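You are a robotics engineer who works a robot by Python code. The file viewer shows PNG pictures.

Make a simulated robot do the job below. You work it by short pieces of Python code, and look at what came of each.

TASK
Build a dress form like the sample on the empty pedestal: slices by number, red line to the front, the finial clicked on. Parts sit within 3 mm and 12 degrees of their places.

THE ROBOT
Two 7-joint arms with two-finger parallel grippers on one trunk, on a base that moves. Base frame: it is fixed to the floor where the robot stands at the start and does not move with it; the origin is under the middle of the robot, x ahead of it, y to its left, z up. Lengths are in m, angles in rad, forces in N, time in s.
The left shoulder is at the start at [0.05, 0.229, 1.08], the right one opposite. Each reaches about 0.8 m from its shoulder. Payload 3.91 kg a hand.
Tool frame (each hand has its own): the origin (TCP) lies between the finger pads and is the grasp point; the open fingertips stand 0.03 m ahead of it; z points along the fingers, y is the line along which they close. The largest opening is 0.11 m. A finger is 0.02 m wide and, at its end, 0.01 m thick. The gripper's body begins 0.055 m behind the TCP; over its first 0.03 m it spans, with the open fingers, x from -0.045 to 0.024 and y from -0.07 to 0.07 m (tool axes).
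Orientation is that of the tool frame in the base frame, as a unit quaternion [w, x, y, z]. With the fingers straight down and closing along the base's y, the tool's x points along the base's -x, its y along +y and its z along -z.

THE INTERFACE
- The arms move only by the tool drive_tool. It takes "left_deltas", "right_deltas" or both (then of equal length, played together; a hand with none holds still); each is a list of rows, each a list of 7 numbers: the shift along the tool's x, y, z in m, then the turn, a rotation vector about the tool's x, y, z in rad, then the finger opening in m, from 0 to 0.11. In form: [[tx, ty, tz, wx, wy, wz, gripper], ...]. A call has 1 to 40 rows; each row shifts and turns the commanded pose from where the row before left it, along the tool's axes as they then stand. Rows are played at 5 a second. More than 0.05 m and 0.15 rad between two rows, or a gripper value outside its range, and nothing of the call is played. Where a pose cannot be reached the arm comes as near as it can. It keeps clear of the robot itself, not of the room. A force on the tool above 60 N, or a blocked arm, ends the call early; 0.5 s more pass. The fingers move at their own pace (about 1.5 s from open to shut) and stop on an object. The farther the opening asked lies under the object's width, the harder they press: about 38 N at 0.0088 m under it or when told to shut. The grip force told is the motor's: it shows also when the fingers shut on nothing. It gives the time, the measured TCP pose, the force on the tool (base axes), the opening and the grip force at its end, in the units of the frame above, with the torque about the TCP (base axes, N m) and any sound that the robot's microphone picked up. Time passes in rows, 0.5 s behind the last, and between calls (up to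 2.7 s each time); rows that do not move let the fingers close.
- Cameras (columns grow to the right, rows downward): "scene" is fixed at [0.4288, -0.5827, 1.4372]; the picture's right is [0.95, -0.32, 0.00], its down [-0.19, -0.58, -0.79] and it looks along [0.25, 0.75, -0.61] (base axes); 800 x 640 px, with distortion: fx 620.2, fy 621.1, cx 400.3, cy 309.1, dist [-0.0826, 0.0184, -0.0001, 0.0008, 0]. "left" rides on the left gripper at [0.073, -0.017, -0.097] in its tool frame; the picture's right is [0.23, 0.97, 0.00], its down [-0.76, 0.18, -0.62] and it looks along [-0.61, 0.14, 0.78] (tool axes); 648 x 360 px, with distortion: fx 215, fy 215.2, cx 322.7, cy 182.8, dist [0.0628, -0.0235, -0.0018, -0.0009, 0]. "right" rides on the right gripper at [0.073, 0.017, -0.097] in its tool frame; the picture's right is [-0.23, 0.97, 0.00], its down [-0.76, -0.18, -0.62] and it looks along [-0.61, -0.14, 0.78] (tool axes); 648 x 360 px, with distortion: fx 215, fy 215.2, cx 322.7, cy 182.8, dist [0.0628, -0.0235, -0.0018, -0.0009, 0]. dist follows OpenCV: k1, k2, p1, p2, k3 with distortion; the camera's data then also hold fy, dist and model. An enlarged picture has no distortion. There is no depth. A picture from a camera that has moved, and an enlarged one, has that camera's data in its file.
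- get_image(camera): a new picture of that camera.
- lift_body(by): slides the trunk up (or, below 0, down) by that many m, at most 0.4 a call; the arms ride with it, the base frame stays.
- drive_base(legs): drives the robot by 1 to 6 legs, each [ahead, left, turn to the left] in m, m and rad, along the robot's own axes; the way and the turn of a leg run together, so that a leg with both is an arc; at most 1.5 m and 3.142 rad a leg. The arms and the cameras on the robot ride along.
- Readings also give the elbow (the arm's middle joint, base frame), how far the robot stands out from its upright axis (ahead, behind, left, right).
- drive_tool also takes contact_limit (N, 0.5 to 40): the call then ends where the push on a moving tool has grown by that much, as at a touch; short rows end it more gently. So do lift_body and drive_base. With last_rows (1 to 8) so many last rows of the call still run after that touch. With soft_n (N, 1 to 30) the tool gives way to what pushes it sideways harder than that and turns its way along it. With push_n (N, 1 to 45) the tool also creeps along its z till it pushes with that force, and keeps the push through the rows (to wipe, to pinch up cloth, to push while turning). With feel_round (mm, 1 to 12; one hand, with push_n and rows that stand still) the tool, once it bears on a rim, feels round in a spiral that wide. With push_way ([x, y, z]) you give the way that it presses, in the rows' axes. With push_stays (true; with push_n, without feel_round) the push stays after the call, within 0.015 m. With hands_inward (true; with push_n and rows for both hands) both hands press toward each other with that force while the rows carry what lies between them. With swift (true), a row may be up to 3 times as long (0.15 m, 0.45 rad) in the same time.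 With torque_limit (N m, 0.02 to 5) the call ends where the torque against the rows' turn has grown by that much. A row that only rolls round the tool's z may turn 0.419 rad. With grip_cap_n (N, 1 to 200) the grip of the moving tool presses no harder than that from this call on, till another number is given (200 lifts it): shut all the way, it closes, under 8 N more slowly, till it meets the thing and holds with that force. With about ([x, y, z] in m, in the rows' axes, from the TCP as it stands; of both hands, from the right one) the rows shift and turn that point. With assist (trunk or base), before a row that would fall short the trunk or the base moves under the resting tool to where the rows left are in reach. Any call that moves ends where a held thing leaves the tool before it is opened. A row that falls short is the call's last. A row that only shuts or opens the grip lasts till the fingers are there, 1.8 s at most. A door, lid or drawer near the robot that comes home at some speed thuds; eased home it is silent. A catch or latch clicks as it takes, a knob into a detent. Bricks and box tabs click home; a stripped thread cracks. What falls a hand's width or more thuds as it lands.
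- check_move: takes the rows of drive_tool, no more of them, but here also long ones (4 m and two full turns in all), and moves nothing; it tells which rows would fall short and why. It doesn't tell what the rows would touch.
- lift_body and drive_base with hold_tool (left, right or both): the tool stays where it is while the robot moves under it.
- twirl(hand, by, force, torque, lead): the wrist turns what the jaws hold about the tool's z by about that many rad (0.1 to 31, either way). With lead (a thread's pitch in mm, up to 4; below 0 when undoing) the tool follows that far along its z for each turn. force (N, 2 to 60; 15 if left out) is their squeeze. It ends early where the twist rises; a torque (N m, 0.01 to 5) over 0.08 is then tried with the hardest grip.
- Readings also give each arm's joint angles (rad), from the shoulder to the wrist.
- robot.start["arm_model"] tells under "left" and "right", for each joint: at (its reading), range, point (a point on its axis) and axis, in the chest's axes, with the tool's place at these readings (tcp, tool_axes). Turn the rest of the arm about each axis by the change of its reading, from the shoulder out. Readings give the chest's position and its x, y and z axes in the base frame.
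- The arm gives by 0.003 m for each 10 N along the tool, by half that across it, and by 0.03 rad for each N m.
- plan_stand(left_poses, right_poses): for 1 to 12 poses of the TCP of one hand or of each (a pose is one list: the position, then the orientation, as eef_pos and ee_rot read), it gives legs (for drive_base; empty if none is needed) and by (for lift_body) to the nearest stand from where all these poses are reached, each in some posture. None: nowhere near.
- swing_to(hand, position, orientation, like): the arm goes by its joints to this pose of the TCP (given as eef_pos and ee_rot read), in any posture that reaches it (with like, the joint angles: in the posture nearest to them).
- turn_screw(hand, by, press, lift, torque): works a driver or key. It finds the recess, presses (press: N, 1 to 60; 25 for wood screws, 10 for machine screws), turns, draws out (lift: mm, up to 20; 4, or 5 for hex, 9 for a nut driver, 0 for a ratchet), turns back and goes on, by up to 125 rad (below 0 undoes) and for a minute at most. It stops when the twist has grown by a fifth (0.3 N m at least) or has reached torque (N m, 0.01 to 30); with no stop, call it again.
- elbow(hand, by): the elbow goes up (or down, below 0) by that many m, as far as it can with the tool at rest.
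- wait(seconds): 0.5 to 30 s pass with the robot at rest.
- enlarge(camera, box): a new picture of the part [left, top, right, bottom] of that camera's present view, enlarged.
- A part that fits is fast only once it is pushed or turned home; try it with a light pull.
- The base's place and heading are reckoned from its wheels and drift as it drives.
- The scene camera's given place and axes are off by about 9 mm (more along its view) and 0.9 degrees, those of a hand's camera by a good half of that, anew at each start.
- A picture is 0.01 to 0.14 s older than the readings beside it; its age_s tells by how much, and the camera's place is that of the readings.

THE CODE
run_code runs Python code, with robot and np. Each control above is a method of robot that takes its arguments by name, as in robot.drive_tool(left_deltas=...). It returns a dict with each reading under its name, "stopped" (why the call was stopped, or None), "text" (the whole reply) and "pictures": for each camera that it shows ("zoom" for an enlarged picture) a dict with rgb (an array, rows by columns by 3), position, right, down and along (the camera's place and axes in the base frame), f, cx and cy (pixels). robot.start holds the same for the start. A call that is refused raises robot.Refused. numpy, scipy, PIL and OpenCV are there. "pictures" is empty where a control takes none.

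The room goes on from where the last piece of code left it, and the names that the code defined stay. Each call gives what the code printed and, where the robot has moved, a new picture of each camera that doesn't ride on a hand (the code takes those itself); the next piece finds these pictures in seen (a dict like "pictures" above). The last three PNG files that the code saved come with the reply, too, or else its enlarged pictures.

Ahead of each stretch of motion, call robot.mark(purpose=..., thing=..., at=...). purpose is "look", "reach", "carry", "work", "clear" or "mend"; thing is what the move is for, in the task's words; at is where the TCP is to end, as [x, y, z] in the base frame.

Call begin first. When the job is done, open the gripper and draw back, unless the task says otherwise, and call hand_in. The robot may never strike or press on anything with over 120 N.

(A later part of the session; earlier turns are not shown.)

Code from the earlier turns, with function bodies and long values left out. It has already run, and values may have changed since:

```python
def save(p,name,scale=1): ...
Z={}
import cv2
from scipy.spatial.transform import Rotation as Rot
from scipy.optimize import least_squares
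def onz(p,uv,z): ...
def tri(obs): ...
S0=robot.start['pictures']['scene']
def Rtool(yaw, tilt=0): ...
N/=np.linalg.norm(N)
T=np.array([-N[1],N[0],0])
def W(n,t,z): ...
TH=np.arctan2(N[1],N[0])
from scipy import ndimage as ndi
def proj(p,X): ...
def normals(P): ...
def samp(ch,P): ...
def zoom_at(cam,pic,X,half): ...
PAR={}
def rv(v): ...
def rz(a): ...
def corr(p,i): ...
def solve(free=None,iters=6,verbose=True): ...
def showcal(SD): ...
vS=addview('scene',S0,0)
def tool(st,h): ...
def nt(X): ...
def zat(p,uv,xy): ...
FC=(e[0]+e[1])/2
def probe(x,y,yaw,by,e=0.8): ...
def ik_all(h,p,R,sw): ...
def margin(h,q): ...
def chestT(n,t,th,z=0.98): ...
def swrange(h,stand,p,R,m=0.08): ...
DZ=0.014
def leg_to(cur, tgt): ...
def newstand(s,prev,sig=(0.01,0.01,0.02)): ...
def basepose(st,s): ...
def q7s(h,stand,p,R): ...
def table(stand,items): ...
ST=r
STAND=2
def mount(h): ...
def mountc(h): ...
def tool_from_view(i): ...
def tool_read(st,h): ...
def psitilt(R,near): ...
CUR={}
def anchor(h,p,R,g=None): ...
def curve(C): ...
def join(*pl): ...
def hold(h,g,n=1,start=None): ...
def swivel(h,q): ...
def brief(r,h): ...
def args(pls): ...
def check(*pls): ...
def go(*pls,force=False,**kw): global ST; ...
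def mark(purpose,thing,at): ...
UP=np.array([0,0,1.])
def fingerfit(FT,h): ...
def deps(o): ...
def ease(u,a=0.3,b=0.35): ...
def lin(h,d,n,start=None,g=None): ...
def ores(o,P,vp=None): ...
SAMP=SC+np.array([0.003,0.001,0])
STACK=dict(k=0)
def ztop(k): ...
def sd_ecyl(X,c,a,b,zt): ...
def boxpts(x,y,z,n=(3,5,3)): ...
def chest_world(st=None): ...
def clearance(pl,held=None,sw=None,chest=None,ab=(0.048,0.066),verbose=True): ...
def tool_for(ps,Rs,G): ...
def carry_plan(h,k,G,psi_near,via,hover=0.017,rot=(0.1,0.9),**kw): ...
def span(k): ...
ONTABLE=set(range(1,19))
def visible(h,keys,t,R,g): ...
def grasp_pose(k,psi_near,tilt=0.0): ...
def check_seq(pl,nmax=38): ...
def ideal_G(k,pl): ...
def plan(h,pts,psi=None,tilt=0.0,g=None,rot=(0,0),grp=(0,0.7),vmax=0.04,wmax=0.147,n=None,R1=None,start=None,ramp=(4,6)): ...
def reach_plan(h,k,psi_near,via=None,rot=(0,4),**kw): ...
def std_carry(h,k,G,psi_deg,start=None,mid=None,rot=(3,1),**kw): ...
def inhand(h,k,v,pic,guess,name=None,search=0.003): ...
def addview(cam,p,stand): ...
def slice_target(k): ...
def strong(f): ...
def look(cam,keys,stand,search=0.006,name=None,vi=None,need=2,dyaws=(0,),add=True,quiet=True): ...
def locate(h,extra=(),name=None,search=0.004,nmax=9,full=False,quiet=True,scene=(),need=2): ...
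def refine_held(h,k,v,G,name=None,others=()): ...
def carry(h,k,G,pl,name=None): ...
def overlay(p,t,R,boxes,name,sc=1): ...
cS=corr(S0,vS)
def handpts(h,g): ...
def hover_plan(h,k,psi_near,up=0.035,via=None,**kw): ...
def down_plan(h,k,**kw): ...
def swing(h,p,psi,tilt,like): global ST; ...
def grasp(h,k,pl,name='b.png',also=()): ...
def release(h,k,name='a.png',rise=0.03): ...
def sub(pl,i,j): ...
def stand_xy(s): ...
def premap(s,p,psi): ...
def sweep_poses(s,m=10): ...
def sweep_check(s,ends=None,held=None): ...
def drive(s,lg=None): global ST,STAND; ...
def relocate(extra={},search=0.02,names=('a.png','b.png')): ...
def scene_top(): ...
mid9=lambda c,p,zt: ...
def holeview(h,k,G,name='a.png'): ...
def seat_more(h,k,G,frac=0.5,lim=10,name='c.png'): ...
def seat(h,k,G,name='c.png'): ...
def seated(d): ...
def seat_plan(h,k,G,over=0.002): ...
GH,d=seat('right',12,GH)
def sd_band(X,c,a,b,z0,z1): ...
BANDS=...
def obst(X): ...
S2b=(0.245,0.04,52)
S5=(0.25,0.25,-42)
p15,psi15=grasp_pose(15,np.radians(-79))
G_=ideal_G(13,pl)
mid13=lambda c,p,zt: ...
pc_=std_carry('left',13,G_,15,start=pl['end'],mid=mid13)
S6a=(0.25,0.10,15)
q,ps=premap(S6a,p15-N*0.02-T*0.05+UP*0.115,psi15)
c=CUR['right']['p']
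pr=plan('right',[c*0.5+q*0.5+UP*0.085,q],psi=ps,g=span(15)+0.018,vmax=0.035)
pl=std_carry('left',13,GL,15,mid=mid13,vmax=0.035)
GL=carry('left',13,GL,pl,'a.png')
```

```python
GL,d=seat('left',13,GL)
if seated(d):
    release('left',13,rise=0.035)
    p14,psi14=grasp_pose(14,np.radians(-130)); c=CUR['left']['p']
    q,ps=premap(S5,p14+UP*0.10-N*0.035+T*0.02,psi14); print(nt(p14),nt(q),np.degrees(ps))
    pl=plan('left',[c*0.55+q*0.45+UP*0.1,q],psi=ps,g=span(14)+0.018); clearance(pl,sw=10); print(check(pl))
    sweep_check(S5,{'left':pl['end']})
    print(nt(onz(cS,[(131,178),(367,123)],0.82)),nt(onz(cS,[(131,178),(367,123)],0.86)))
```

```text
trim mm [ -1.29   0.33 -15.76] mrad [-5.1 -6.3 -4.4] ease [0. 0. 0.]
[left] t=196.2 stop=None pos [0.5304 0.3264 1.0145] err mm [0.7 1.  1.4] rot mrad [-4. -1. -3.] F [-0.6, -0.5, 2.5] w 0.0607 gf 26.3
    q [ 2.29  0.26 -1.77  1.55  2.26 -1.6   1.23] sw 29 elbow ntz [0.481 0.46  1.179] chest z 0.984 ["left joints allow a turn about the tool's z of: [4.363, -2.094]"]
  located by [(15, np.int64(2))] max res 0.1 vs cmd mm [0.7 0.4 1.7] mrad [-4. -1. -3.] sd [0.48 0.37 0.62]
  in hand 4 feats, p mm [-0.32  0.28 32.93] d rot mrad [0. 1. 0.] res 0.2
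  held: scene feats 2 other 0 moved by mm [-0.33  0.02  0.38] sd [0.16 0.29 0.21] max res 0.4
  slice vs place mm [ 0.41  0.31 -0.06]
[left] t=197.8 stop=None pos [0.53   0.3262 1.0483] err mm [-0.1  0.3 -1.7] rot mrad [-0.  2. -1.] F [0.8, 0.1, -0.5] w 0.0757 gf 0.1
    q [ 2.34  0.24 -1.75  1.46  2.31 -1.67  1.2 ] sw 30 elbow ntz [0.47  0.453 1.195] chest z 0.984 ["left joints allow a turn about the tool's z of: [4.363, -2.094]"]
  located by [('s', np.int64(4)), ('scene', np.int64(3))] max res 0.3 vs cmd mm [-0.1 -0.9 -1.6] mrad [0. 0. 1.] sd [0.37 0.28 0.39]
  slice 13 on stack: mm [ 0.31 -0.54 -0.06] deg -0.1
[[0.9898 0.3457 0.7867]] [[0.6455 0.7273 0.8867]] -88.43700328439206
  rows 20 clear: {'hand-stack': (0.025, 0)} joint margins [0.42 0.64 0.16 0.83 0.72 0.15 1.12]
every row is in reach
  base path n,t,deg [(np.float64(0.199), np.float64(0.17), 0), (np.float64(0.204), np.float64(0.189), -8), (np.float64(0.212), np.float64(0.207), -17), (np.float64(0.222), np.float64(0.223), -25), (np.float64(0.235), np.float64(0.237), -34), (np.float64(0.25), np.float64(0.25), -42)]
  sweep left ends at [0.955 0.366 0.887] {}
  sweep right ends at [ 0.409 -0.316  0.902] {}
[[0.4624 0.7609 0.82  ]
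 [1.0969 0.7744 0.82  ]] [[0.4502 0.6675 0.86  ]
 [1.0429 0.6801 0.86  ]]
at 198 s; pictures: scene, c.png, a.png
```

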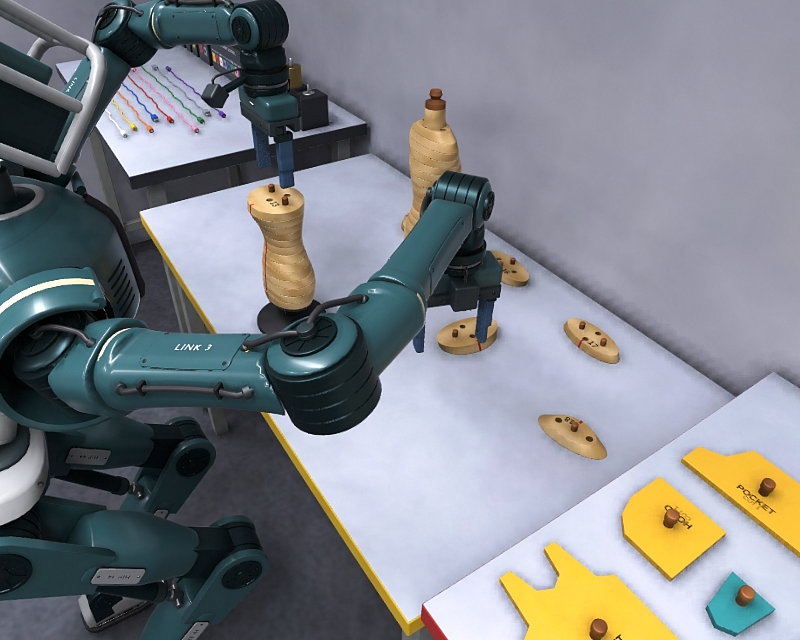

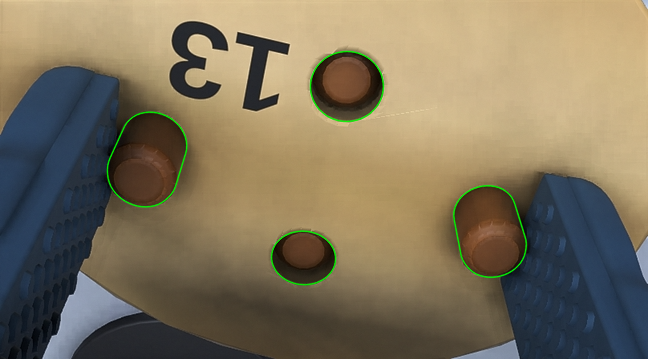

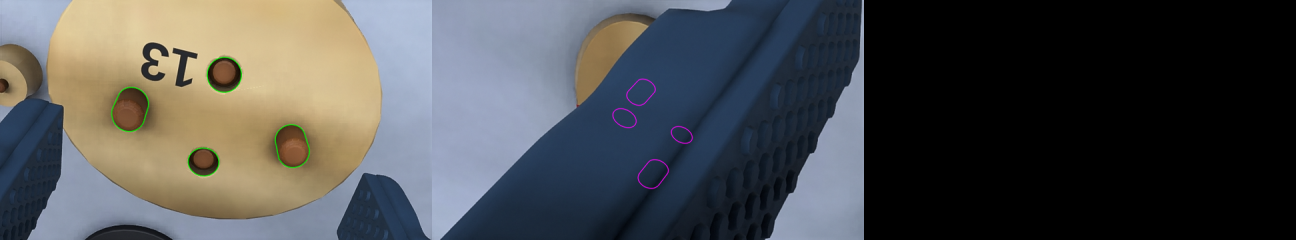

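```python
S5=(0.243,0.25,-42)
q,ps=premap(S5,p14+UP*0.125-N*0.035+T*0.01,psi14); print(nt(q))
pl=plan('left',[c*0.55+q*0.45+UP*0.09,q],psi=ps,g=span(14)+0.018); clearance(pl,sw=10)
mark('reach','slice 14',p14); go(pl); drive(S5); scene_top(); relocate(search=0.025)
cS=corr(S0,vS); FC=np.r_[FC[:2],0.7405]
Z['fin2']=zoom_at('scene',cS,FC+UP*0.015,66); save(Z['fin2'],'c.png')
c=CUR['left']['p']
pl=reach_plan('left',14,-130,via=lambda p:[p+UP*0.07]); clearance(pl); G_=ideal_G(14,pl)
mid14=lambda c,p,zt:[c+UP*0.05,W(0.9,0.38,0.9),W(0.74,0.34,zt-0.02)]
pc_=std_carry('left',14,G_,-75,start=pl['end'],mid=mid14); clearance(pc_,G_,ab=(0.048,0.062)); print(check_seq(join(pl,pc_)))
```

```text
[[0.6574 0.7246 0.9117]]
  rows 19 clear: {'hand-stack': (0.025, 0)} joint margins [0.46 0.64 0.22 0.87 0.72 0.14 1.1 ]
[left] t=201.9 stop=None pos [0.455  0.8681 0.9113] err mm [ 1.4  1.2 -0.4] rot mrad [ 4. -4. -1.] F [0.0, 0.7, -0.7] w 0.058 gf 0.0
    q [ 1.96  1.21 -1.75  1.14  1.61 -1.8  -1.88] sw -5 elbow ntz [0.368 0.681 1.034] chest z 0.987 ["left joints allow a turn about the tool's z of: [1.047, -4.887]"]
drive [ 0.013  0.092 -0.732] stop None []
  scene sees 3 of slice 13 [ 0.32 -0.54 -0.07]
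  right []
  left [(('t', 14), 0), (('t', 16), 0)]
Traceback (most recent call last):
  File "code75", line 5, in <module>
    mark('reach','slice 14',p14); go(pl); drive(S5); scene_top(); relocate(search=0.025)
                                                                  ~~~~~~~~^^^^^^^^^^^^^^
  File "code55", line 37, in relocate
    SD=solve(free=[('stand',STAND)]+[('view',x) for _,x in vs]); print('  stand',np.round(PAR[('stand',STAND)]*1e3,1),'+-',np.round(SD[('stand',STAND)]*1e3,1))
  File "code17", line 63, in solve
    r=np.concatenate([ores(o,PAR) for o in obs]); print('rms %.2f max %.1f n %d'%(np.sqrt(np.mean(r**2)),np.abs(r).max(),len(r)))
ValueError: need at least one array to concatenate
at 204 s; pictures: scene, b.png
```

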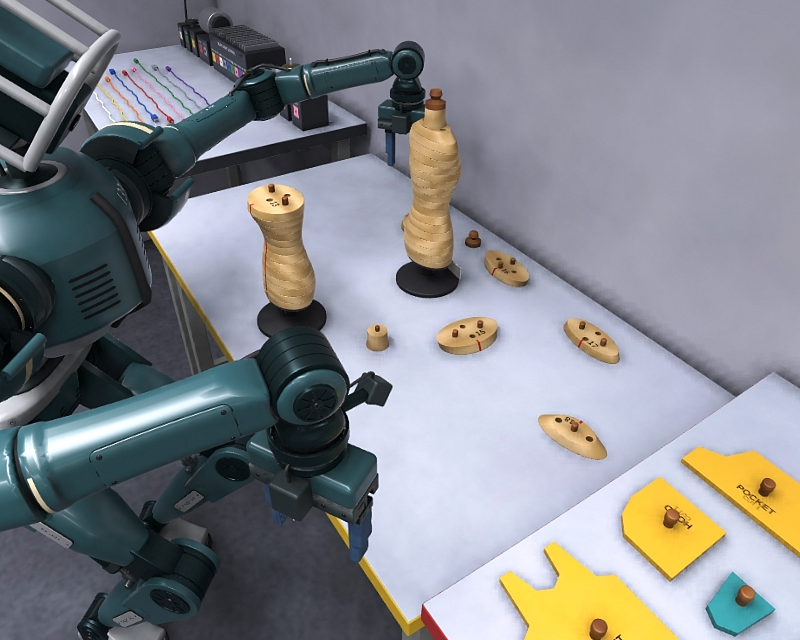

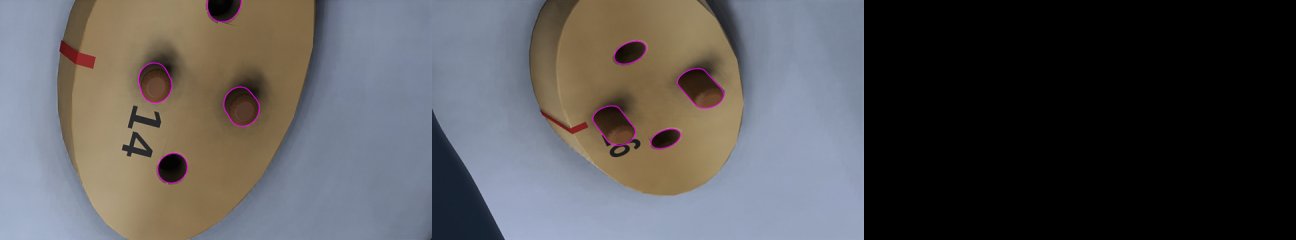

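```python
def relocate(extra={},search=0.02,names=('a.png','b.png'),need=3):
    vs=[]
    for h,nm in zip(['right','left'],names):
        t,R=tool_read(ST,h); keys=list(extra.get(h,[]))+visible(h,[('t',k) for k in ONTABLE],t,R,0)[:6]
        v,pic,got=look(h,keys,STAND,name=nm,need=need,search=search); vs.append((h,v))
        print(' ',h,[(k,int(sum(f['good'] for f in fs))) for k,(p,fs) in got.items()])
        solve(free=[('stand',STAND)]+[('view',x) for _,x in vs],verbose=False)
    SD=solve(free=[('stand',STAND)]+[('view',x) for _,x in vs],verbose=False); print('  stand',np.round(PAR[('stand',STAND)]*1e3,1),'+-',np.round(SD[('stand',STAND)]*1e3,1))
    for h,v in vs: anchor(h,*tool_from_view(v))
    b=basepose(ST,STAND); print('  base n,t,deg %.3f %.3f %.1f'%(b[:2]@N[:2],b[:2]@T[:2],np.degrees(b[2]-TH)))
relocate(search=0.025); vl,picl=locate('left',name='b.png',full=True)
cS=corr(S0,vS); FC=np.r_[FC[:2],0.7405]
Z['fin2']=zoom_at('scene',cS,FC+UP*0.015,66); save(Z['fin2'],'c.png')
Z['finL']=zoom_at('left',corr(picl,vl),FC+UP*0.015,54); vfinL=vl; save(Z['finL'],'a.png',2)
c=CUR['left']['p']
pl=reach_plan('left',14,-130,via=lambda p:[p+UP*0.07]); clearance(pl); G_=ideal_G(14,pl)
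mid14=lambda c,p,zt:[c+UP*0.05,W(0.9,0.38,0.9),W(0.74,0.34,zt-0.02)]
pc_=std_carry('left',14,G_,-75,start=pl['end'],mid=mid14); clearance(pc_,G_,ab=(0.048,0.062),sw=10); print(check_seq(join(pl,pc_)))
```

```text
right []
  left [(('t', 14), 3), (('t', 16), 3)]
  stand [-6.2 -6.6 -4.3] +- [0.8 0.8 0.9]
  base n,t,deg 0.241 0.250 -41.4
  located by [(14, np.int64(4)), (16, np.int64(3))] max res 0.4 vs cmd mm [-0.  -0.1 -0.2] mrad [0. 0. 0.] sd [0.51 0.47 0.43]
  rows 8 clear: {'hand-wall': (0.035, 5)} joint margins [1.   1.36 0.82 0.91 1.25 0.21 1.03]
  rows 20 clear: {'hand-stack': (0.023, 20), 'hand-wall': (0.035, 0), 'held-stack': (0.005, 20)} joint margins [-1.98  1.25 -0.34  0.52  0.51  0.14  1.02]
every row is in reach
at 204 s; pictures: scene, b.png, c.png, a.png
```

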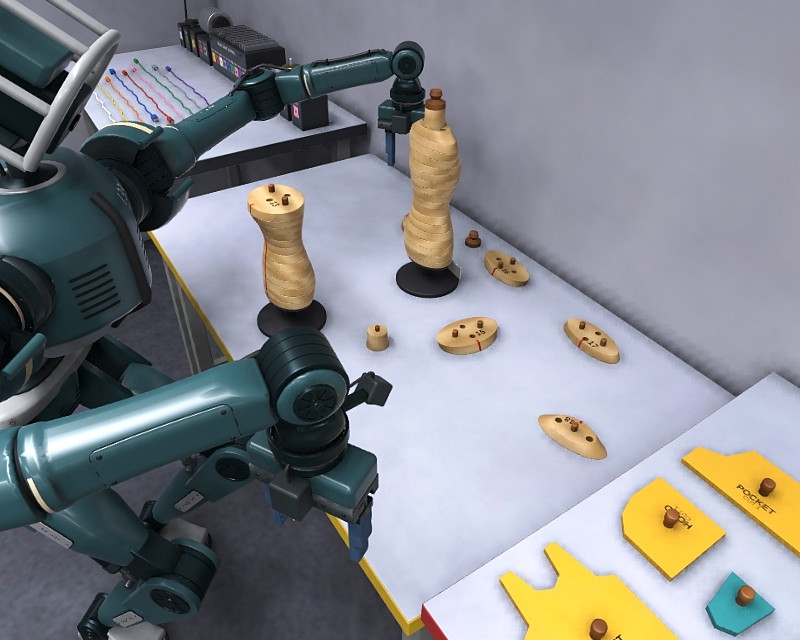

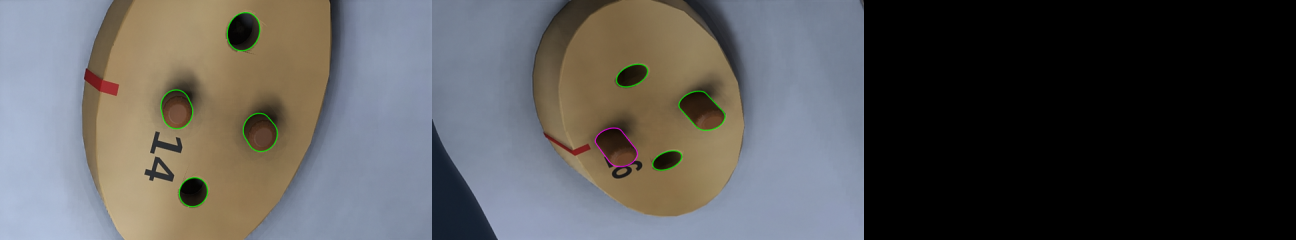

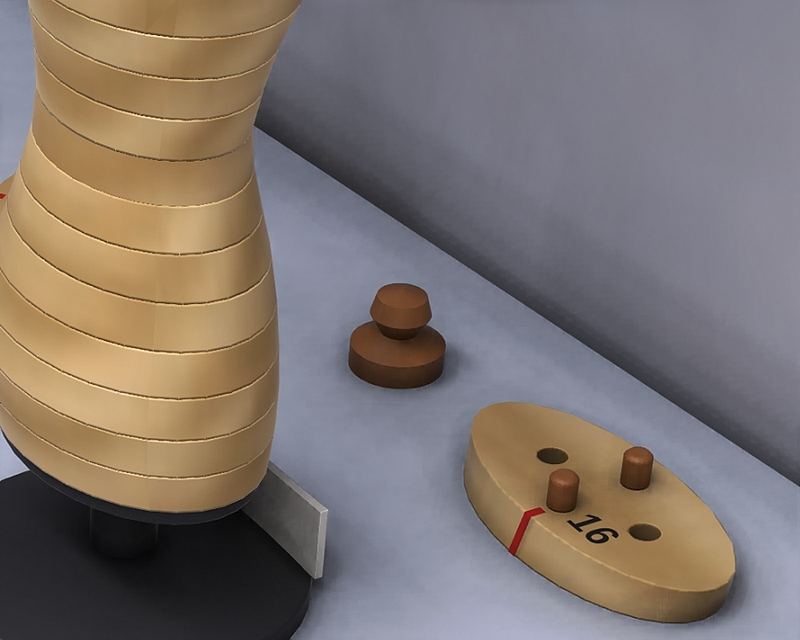

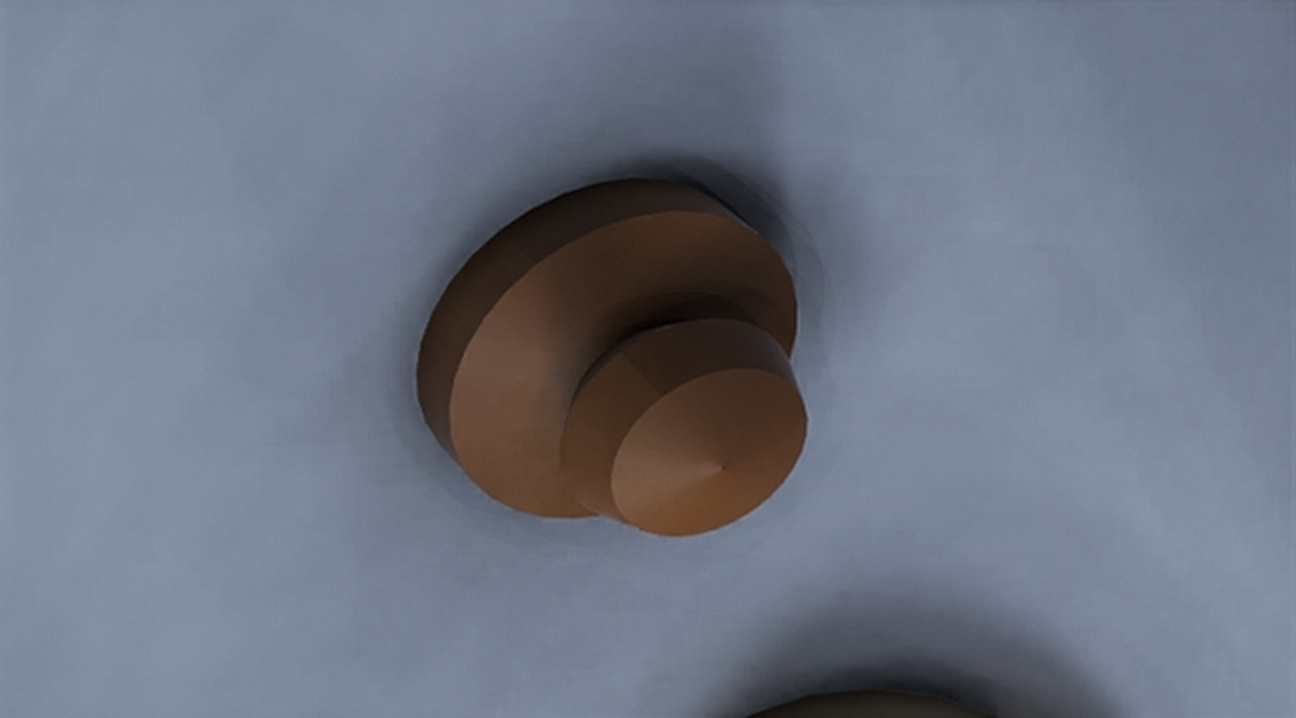

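```python
GL=grasp('left',14,pl)
mid14=lambda c,p,zt:[c+UP*0.05,W(0.9,0.36,0.89),W(0.74,0.31,zt-0.025)]
pl=std_carry('left',14,GL,-75,mid=mid14); clearance(sub(pl,0,len(pl['rows'])-4),GL,ab=(0.048,0.062),sw=10)
GL=carry('left',14,GL,pl,'a.png')
```

```text
[left] t=207.3 stop=None pos [0.8717 0.5839 0.7865] err mm [ 0.9  0.1 -0.2] rot mrad [1. 3. 1.] F [-0.2, -0.3, 0.1] w 0.0388 gf 26.4
    q [ 1.64  1.11 -1.75  0.94  1.66 -1.5  -1.98] sw 7 elbow ntz [0.725 0.485 0.996] chest z 0.989 ["left joints allow a turn about the tool's z of: [0.873, -4.887]"]
  located by [] max res -1.0 vs cmd mm [-0.1 -0.6 -0.8] mrad [3. 2. 3.] sd [0.7 0.7 0.7]
  in hand 4 feats, p mm [-0.22  0.34 32.75] d rot mrad [ 1. -9. -1.] res 0.5
  rows 15 clear: {'hand-wall': (0.035, 0), 'held-stack': (0.027, 14)} joint margins [-0.07  1.33 -0.17  0.58  0.53  0.13  1.03]
[left] t=211.5 stop=None pos [0.5295 0.328  1.0463] err mm [-0.2  2.5  0. ] rot mrad [-1. -2. -5.] F [0.5, 0.2, -1.0] w 0.0388 gf 26.6
    q [ 2.66  0.81 -1.96  2.    2.4  -1.71  0.26] sw 22 elbow ntz [0.654 0.471 1.183] chest z 0.985 ["left joints allow a turn about the tool's z of: [3.491, -2.967]"]
  located by [(15, np.int64(2))] max res 0.3 vs cmd mm [-1.3  1.1 -0.3] mrad [ 2. -1. -5.] sd [0.44 0.39 0.66]
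  in hand 4 feats, p mm [-0.22  0.34 32.53] d rot mrad [4. 0. 1.] res 0.5
  held: scene feats 2 other 0 moved by mm [-0.24  0.25  0.56] sd [0.16 0.3  0.21] max res 0.7
at 212 s; pictures: scene, b.png, a.png
```

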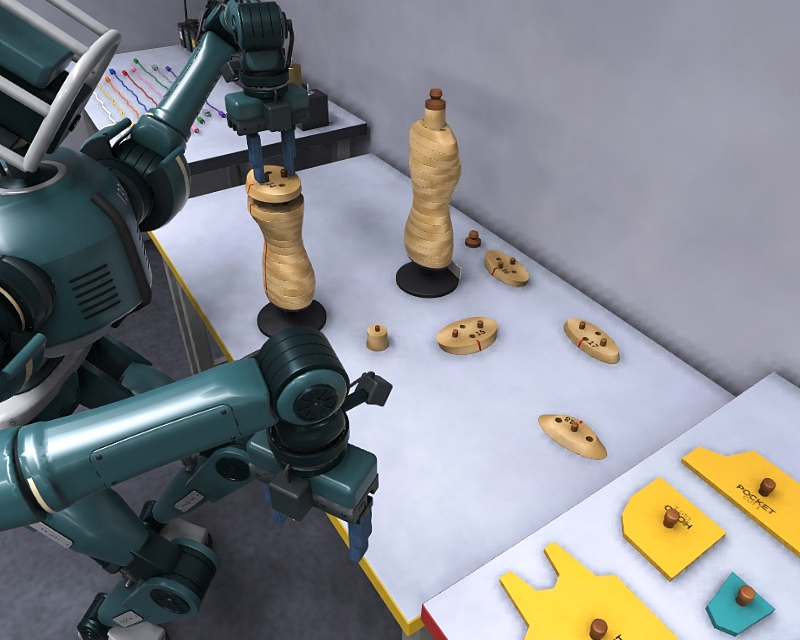

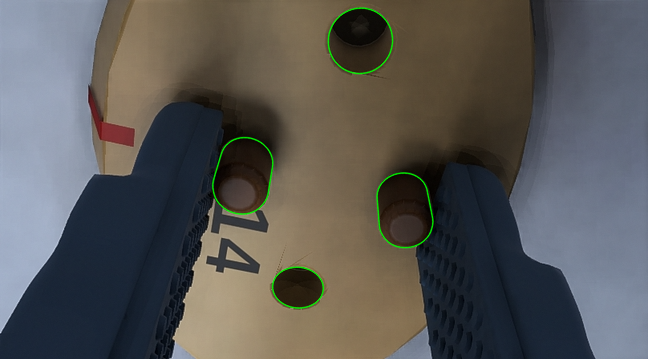

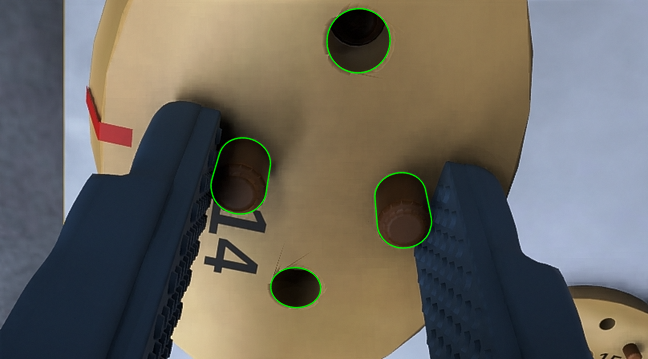

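```python
GL,d=seat('left',14,GL)
if seated(d): release('left',14)
AN2=np.linspace(0,2*np.pi,72,endpoint=False)
def ringpts(c,R,r,z,an=AN2): return c+np.c_[r*np.cos(an),r*np.sin(an),z+0*an]@R.T
def vis_mask(p,c,R,prof,X):
    pr=np.array(prof); s=np.linspace(0.0006,0.06,80); d=p['position']-X; d/=np.linalg.norm(d,axis=1,keepdims=True)
    Q=((X[:,None]+d[:,None]*s[None,:,None])-c)@R; rr=np.interp(Q[...,2],pr[:,1]+np.arange(len(pr))*1e-7,pr[:,0],left=-1,right=-1)
    return ~(np.hypot(Q[...,0],Q[...,1])<rr-0.00005).any(1)
def ring_edges(p,c,R,prof,rings,w,mask=None):
    if '_lab' not in p: p['_lab']=[ndi.gaussian_filter(np.log(p['rgb'][...,i]+15.),1.0) for i in range(3)]
    pxm=p['f']/((c-p['position'])@p['along']); W_=max(2,w*pxm); s=np.arange(-W_,W_+0.01,0.25); out=[]
    for j in rings:
        X=ringpts(c,R,*prof[j]); P=proj(p,X); n=normals(P); ok=vis_mask(p,c,R,prof,X)
        if mask is not None: ok&=mask(X)
        Q=P[:,None]+n[:,None]*s[None,:,None]; g=np.sqrt(sum(ndi.gaussian_filter1d(samp(ch,Q),3,axis=1,order=1,mode='nearest')**2 for ch in p['_lab']))*4
        i=g.argmax(1); gm=g[np.arange(len(P)),i]; ok&=(i>0)&(i<len(s)-1)&(gm>0.03)
        out.append(dict(j=j,an=AN2[ok],E=(P+n*s[i][:,None])[ok],n=n[ok],pxm=pxm))
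    return out
def axi_fit(views,model,x0,sig,rings,ws=(0.002,0.001,0.0005,0.0004),mask=None):
    x=np.array(x0,float); x0=x.copy()
    for w in ws:
        c,R,prof=model(x); E=[ring_edges(p,c,R,prof,rings,w,mask) for p in views]
        def res(y):
            c,R,prof=model(y); r=[np.sum((proj(p,ringpts(c,R,*prof[e['j']],e['an']))-e['E'])*e['n'],1) for p,es in zip(views,E) for e in es if len(e['an'])]
            return np.r_[np.concatenate(r)/0.7,(y-x0)/sig]
        s=least_squares(res,x,loss='cauchy',f_scale=1.5 if w<0.0011 else 5,x_scale=sig); x=s.x
    r=s.fun[:-len(x)]*0.7; print('  axi fit n',len(r),'median px %.2f'%np.median(np.abs(r)),'inl %.2f'%np.mean(np.abs(r)<1.2))
    return x
def axi_draw(p,c,R,prof,rings):
    im=np.ascontiguousarray((255*(p['rgb']/255.)**0.7).astype(np.uint8))
    for j in rings:
        X=ringpts(c,R,*prof[j])
        for u in proj(p,X[vis_mask(p,c,R,prof,X)]): cv2.circle(im,tuple(np.round(u*16).astype(int)),14,(0,255,0),-1,cv2.LINE_AA,4)
    return im
ZT=PAR[('ztab',0)][0]-DZ
def fin_prof(x): return [(x[0],0),(x[0],x[1]),(0.007,0.014),(x[2],x[3]),(x[4],x[5]),(0,x[5]+0.002)]
vs=[corr(Z['fin2'],vS),corr(Z['finL'],vfinL)]
apex=tri([(vs[0],(403,290)),(vs[1],(362,234))]); print(apex,ZT)
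m=lambda x:(x[:3],np.eye(3),fin_prof(x[3:]))
x=axi_fit(vs,m,np.r_[apex[0][:2],ZT,0.017,0.009,0.011,0.021,0.009,0.029],np.array([0.003,0.003,0.0003]+[0.002]*6),[0,1,3,4]); print(x,nt(x[:3]))
FIN=x[:3].copy(); FINP=fin_prof(x[3:])
save(np.hstack([axi_draw(vs[0],*m(x),[0,1,3,4])[160:519,200:600],axi_draw(vs[1],*m(x),[0,1,3,4])[:,100:550]]),'b.png',1.5)
```

```text
trim mm [  1.38  -1.31 -17.44] mrad [-2.2 -2.   5.9] ease [-0.1  0.3  0. ]
[left] t=214.4 stop=None pos [0.5287 0.3265 1.0293] err mm [-0.8  0.8  2.4] rot mrad [-4. -3. -0.] F [0.0, -0.3, 2.4] w 0.0388 gf 26.7
    q [ 2.63  0.83 -1.96  2.05  2.37 -1.66  0.28] sw 22 elbow ntz [0.661 0.472 1.176] chest z 0.985 ["left joints allow a turn about the tool's z of: [3.491, -2.967]"]
  located by [(15, np.int64(2))] max res 0.2 vs cmd mm [-0.6  0.5  2.2] mrad [-3. -2.  2.] sd [0.44 0.39 0.66]
  in hand 4 feats, p mm [-0.13  0.32 32.37] d rot mrad [ 1. -1. -0.] res 0.8
  held: scene feats 2 other 0 moved by mm [ 0.87 -0.35 -0.51] sd [0.16 0.29 0.21] max res 0.6
  slice vs place mm [ 0.15  0.43 -0.23]
[left] t=216.0 stop=None pos [0.5286 0.327  1.0579] err mm [-1.1  1.  -0.8] rot mrad [-1. -2. -2.] F [-0.4, 0.5, 0.2] w 0.0538 gf 0.0
    q [ 2.67  0.8  -1.95  1.97  2.41 -1.73  0.25] sw 22 elbow ntz [0.654 0.471 1.189] chest z 0.985 ["left joints allow a turn about the tool's z of: [3.491, -2.967]"]
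  located by [('s', np.int64(4)), ('scene', np.int64(3))] max res 0.2 vs cmd mm [-0.1 -0.1 -0.8] mrad [-0. -1. -1.] sd [0.41 0.44 0.41]
  slice 14 on stack: mm [ 0.72  0.11 -0.07] deg 0.1
(array([0.9472, 0.4731, 0.7709]), [np.float64(0.00013311277783387485), np.float64(0.00013311277783402493)]) 0.740545070294321
  axi fit n 414 median px 0.23 inl 0.98
[0.947  0.4736 0.7405 0.0169 0.0089 0.011  0.0209 0.009  0.0279] [[1.0358 0.2197 0.7405]]
at 216 s; pictures: scene, c.png, a.png, b.png
```

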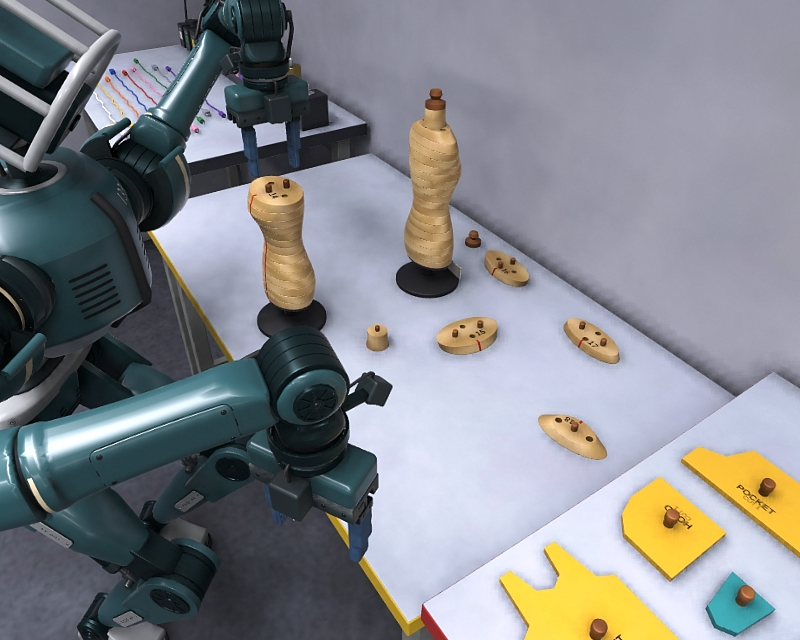

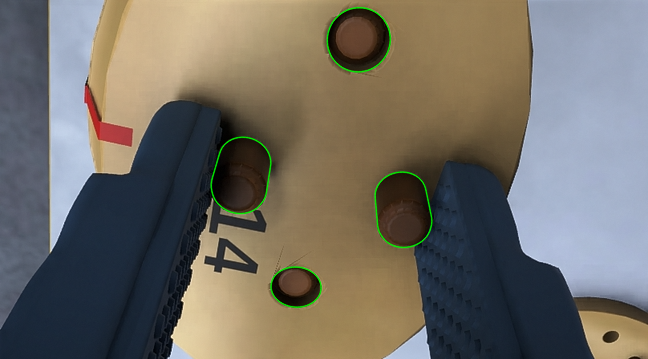

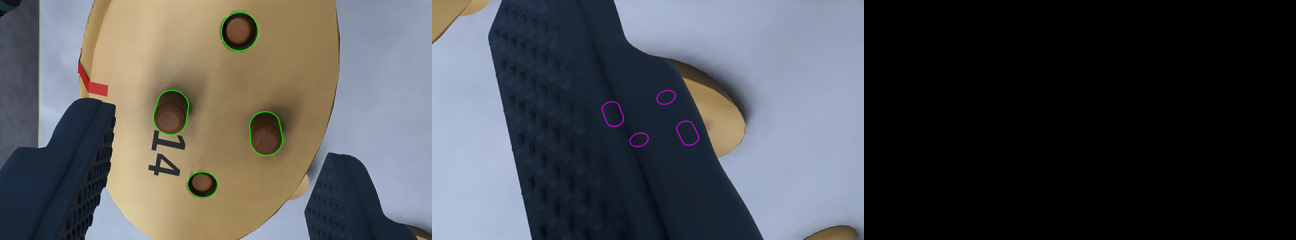

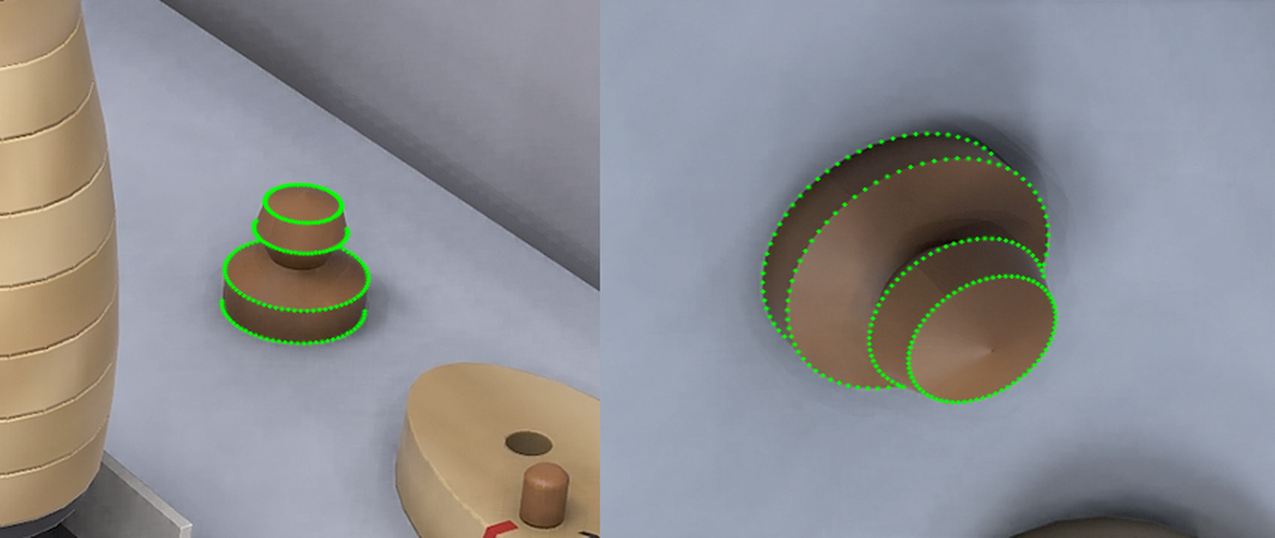

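```python
def tilted_grasp(P0,psi,tilt,gap=0.0016,xo=0.004):
    """P0: foot of a vertical cylinder's axis; the pad's lower corner stays gap above that level"""
    R=Rtool(psi,tilt); s=np.sign(tilt); tip=P0-R[:,0]*xo*s; tip[2]=P0[2]+gap+0.01*abs(np.sin(tilt))
    return tip-R[:,2]*0.0303,R
psiF=TH+np.radians(-36); tlF=np.radians(14)
pF,RF=tilted_grasp(FIN,psiF,tlF); c=CUR['left']['p']; print(nt(pF))
pl=plan('left',[W(0.66,0.27,1.08),W(0.85,0.37,1.0),W(1.0,0.29,0.89),pF+UP*0.075,pF+UP*0.04],psi=psiF,tilt=tlF,g=0.054,rot=(0,2))
pd=plan('left',[pF],tilt=tlF,start=pl['end'])
for sw in [0,10,20]: clearance(join(pl,pd),sw=sw)
print(check_seq(join(pl,pd)))
```

```text
[[1.033  0.2218 0.7739]]
  rows 26 clear: {'hand-sample': (0.04, 16), 'hand-stack': (0.02, 1), 'hand-wall': (0.032, 20), 'fore-sample': (0.035, 26)} joint margins [-0.08  1.23 -0.03  0.54  0.58  0.04  2.52]
  rows 26 clear: {'hand-sample': (0.04, 16), 'hand-stack': (0.02, 1), 'hand-wall': (0.032, 20), 'fore-sample': (0.035, 26)} joint margins [-1.95  1.23 -0.28  0.54  0.52  0.15  2.62]
  rows 26 clear: {'hand-sample': (0.04, 16), 'hand-stack': (0.02, 1), 'hand-wall': (0.032, 20), 'fore-sample': (0.034, 26)} joint margins [-1.96  1.21 -0.44  0.54  0.45  0.26  2.73]
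every row is in reach
at 216 s; pictures: scene
```

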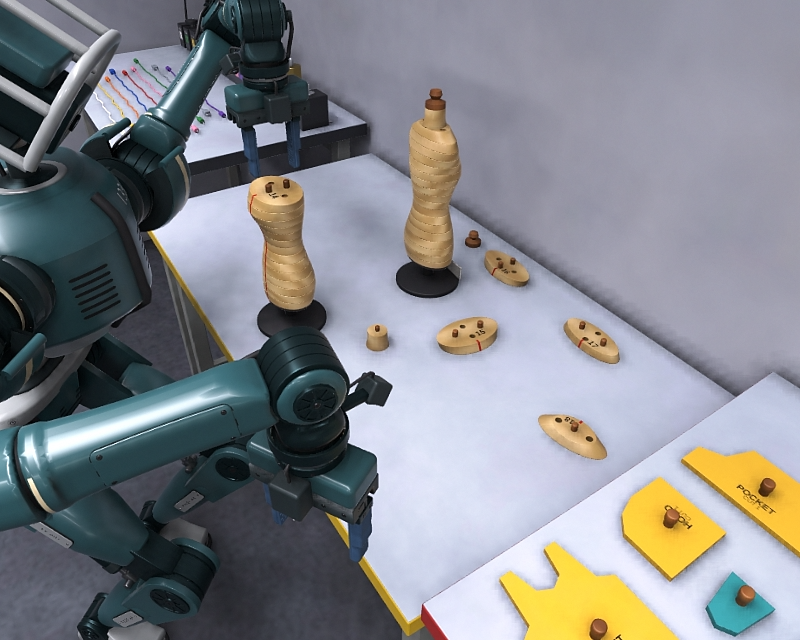

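```python
mark('reach','finial',pF); go(pl)
v,pic=locate('left',name='b.png')
pz=corr(zoom_at('left',corr(pic,v),FIN+UP*0.015,54),v)
m2=lambda x:(x[:3],np.eye(3),FINP)
x=axi_fit([pz],m2,FIN,np.array([0.003]*3),[0,1,3,4],ws=(0.003,0.0015,0.0007,0.0004)); print((x-FIN)*1e3)
save(axi_draw(pz,*m2(x),[0,1,3,4]),'a.png'); save(pic,'c.png',1.5)
```

```text
[left] t=220.4 stop=None pos [0.9441 0.477  0.8129] err mm [ 0.4  2.1 -1. ] rot mrad [ 0. -2.  3.] F [-0.4, 0.3, -0.1] w 0.0538 gf 0.0
    q [ 1.79  0.82 -2.06  0.75  1.92 -1.21 -0.03] sw 21 elbow ntz [0.736 0.405 1.022] chest z 0.984 ["left joints allow a turn about the tool's z of: [2.967, -3.142]"]
  located by [(16, np.int64(4))] max res 0.9 vs cmd mm [ 1.   1.4 -1.3] mrad [ 0. -4.  3.] sd [0.28 0.18 0.4 ]
  axi fit n 180 median px 0.16 inl 0.99
[-0.0246  0.0827  0.1514]
at 220 s; pictures: scene, b.png, a.png, c.png
```

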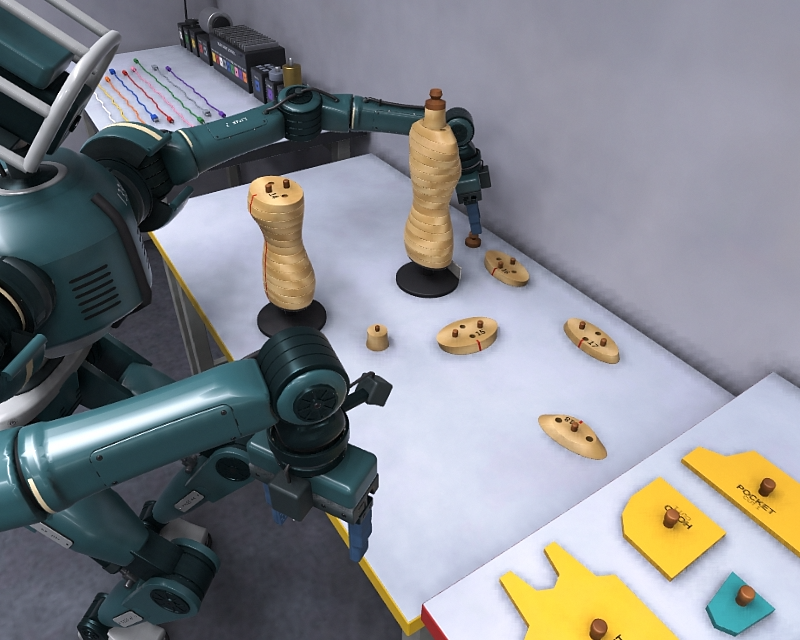

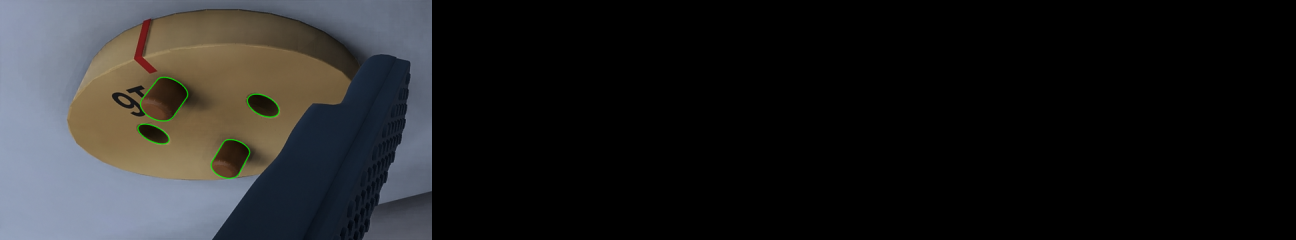

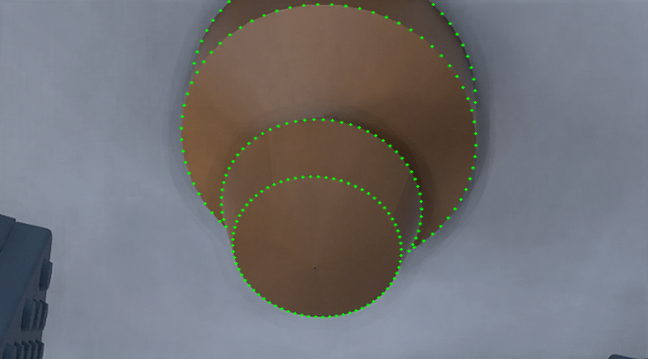

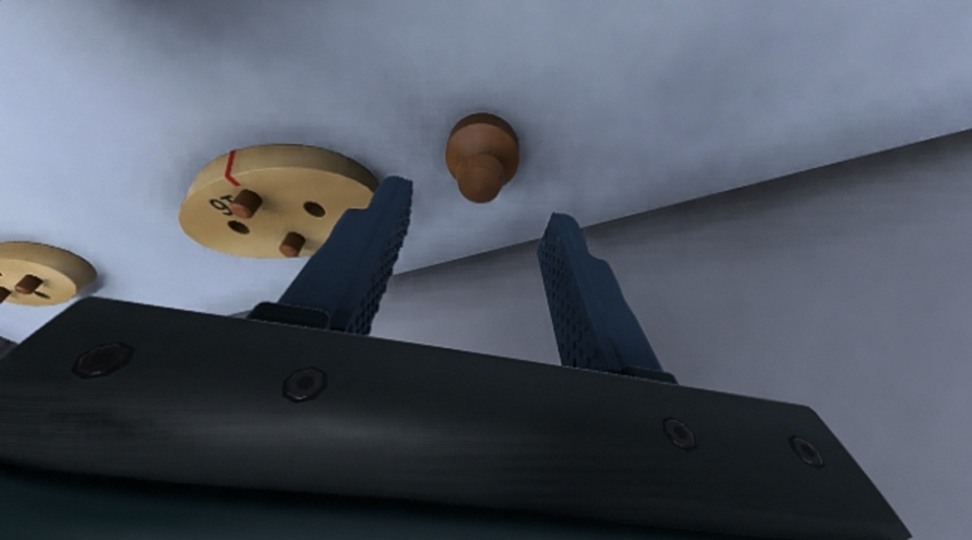

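```python
pF,RF=tilted_grasp(x,psiF,tlF,gap=0.0012)
pd=plan('left',[pF+UP*0.02,pF],psi=psiF,tilt=tlF,n=7); p2=hold('left',0.054,1,pd['end']); p3=hold('left',0.025,1,p2['end'])
go(join(pd,p2,p3))
def axi_inhand(h,G,prof,rings,name=None,half=60,ws=(0.002,0.001,0.0005,0.0004),cz=0.015):
    """pose of a held round thing in the tool frame"""
    pic=robot.get_image(camera=h)['pictures'][h]; pm,Rm=mountc(h)
    def put(p): q=dict(p); q.update(position=pm,right=Rm[:,0],down=Rm[:,1],along=Rm[:,2]); return q
    p=put(zoom_at(h,put(pic),G[0]+G[1][:,2]*cz,half))
    m=lambda y:(y[:3],G[1]@rv([y[3],y[4],0]),prof)
    y=axi_fit([p],m,np.r_[G[0],0,0],np.array([0.003]*3+[0.03]*2),rings,ws=ws)
    print('  in hand mm',np.round(y[:3]*1e3,2),'moved',np.round((y[:3]-G[0])*1e3,2),'tilt mrad',np.round(y[3:]*1e3,0))
    if name: save(axi_draw(p,*m(y),rings),name,1.5)
    return m(y)[:2]
v,pic=locate('left'); c=CUR['left']
GF=axi_inhand('left',(c['R'].T@(x-c['p']),c['R'].T),FINP,[0,1,3,4],'a.png')
print((c['p']+c['R']@GF[0]-x)*1e3)
```

```text
[left] t=223.2 stop=None pos [0.9435 0.4751 0.7742] err mm [-0.2  0.2  0.5] rot mrad [-1.  8. -5.] F [-0.4, 0.6, 0.1] w 0.0327 gf 34.1
    q [ 1.71  0.82 -2.07  0.74  1.96 -1.14 -0.05] sw 23 elbow ntz [0.738 0.401 1.009] chest z 0.987 ["left joints allow a turn about the tool's z of: [2.967, -3.142]"]
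  located by [(16, np.int64(2))] max res 0.2 vs cmd mm [-1.   0.4  1.1] mrad [-3.  6. -4.] sd [0.35 0.16 0.53]
  axi fit n 163 median px 0.26 inl 0.87
  in hand mm [ 4.52  0.35 33.46] moved [ 0.82  0.11 -0.74] tilt mrad [1. 2.]
[-0.8575  0.4608  0.5199]
at 223 s; pictures: scene, a.png
```

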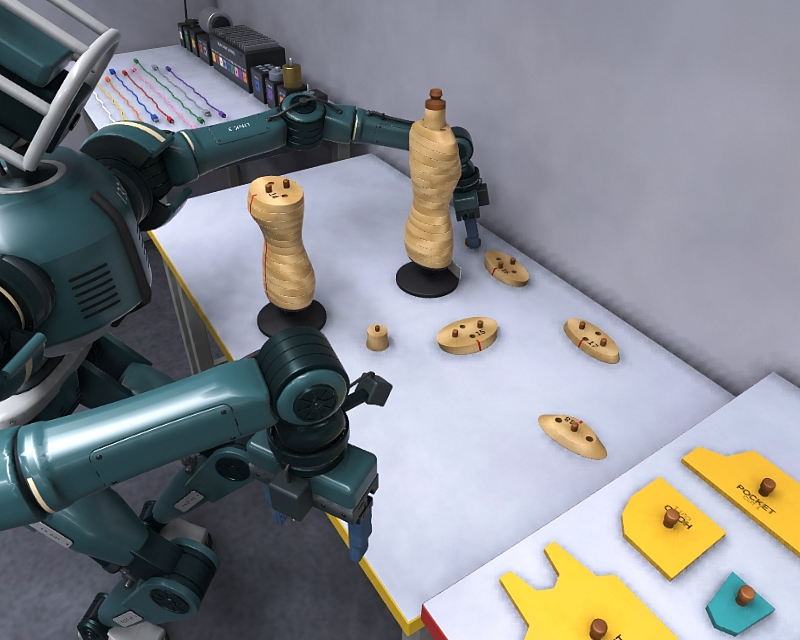

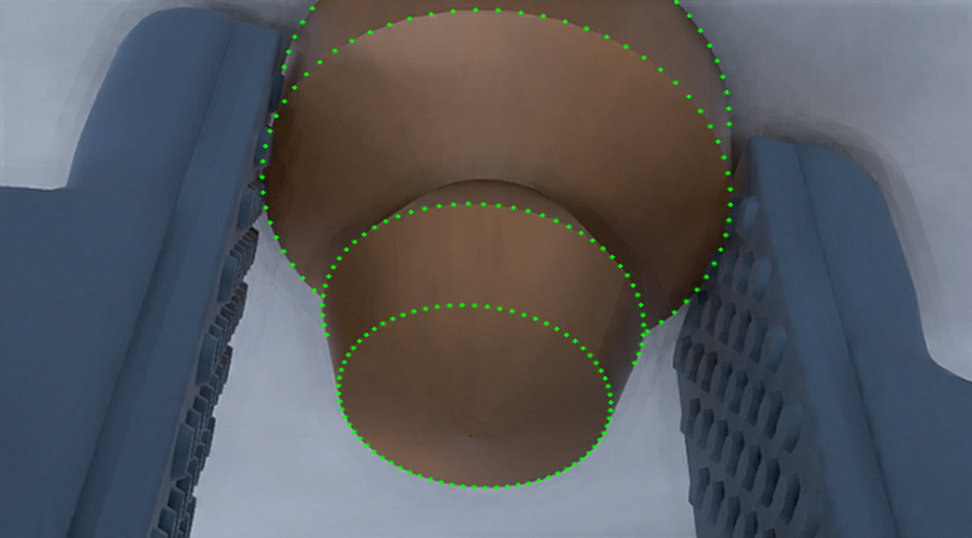

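```python
c=CUR['left']['p']; e=W(0.93,0.34,0.93)
pl=plan('left',[c+UP*0.05,W(1.0,0.29,0.87),e],tilt=tlF); clearance(pl,sw=15)
sweep_check(S6a,{'left':pl['end']})
mark('carry','finial',e); go(pl)
GF=axi_inhand('left',GF,FINP,[0,1,3,4],'a.png',half=70,cz=0.012)
```

```text
rows 10 clear: {'hand-wall': (0.032, 0), 'fore-sample': (0.035, 0)} joint margins [ 0.17  1.23 -0.22  0.7   0.95  0.65  2.88]
  base path n,t,deg [(np.float64(0.24), np.float64(0.248), -41), (np.float64(0.23), np.float64(0.219), -30), (np.float64(0.226), np.float64(0.188), -19), (np.float64(0.228), np.float64(0.158), -8), (np.float64(0.236), np.float64(0.128), 4), (np.float64(0.25), np.float64(0.1), 15)]
  sweep left ends at [0.555 0.726 0.93 ] {}
  sweep right ends at [ 0.813 -0.073  0.902] {'hand-rtable': 0.059}
[left] t=225.4 stop=None pos [0.8124 0.5627 0.93  ] err mm [-2.  -0.6  0. ] rot mrad [ 3. -3. -0.] F [0.4, 0.3, 0.1] w 0.0327 gf 34.1
    q [ 2.32  1.35 -2.07  1.48  1.65 -1.58  0.19] sw -4 elbow ntz [0.676 0.568 1.037] chest z 0.985 ["left joints allow a turn about the tool's z of: [3.142, -2.793]"]
  axi fit n 195 median px 0.22 inl 0.90
  in hand mm [ 4.51  0.33 33.45] moved [-0.01 -0.02 -0.01] tilt mrad [ 0. -1.]
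at 225 s; pictures: scene, a.png
```

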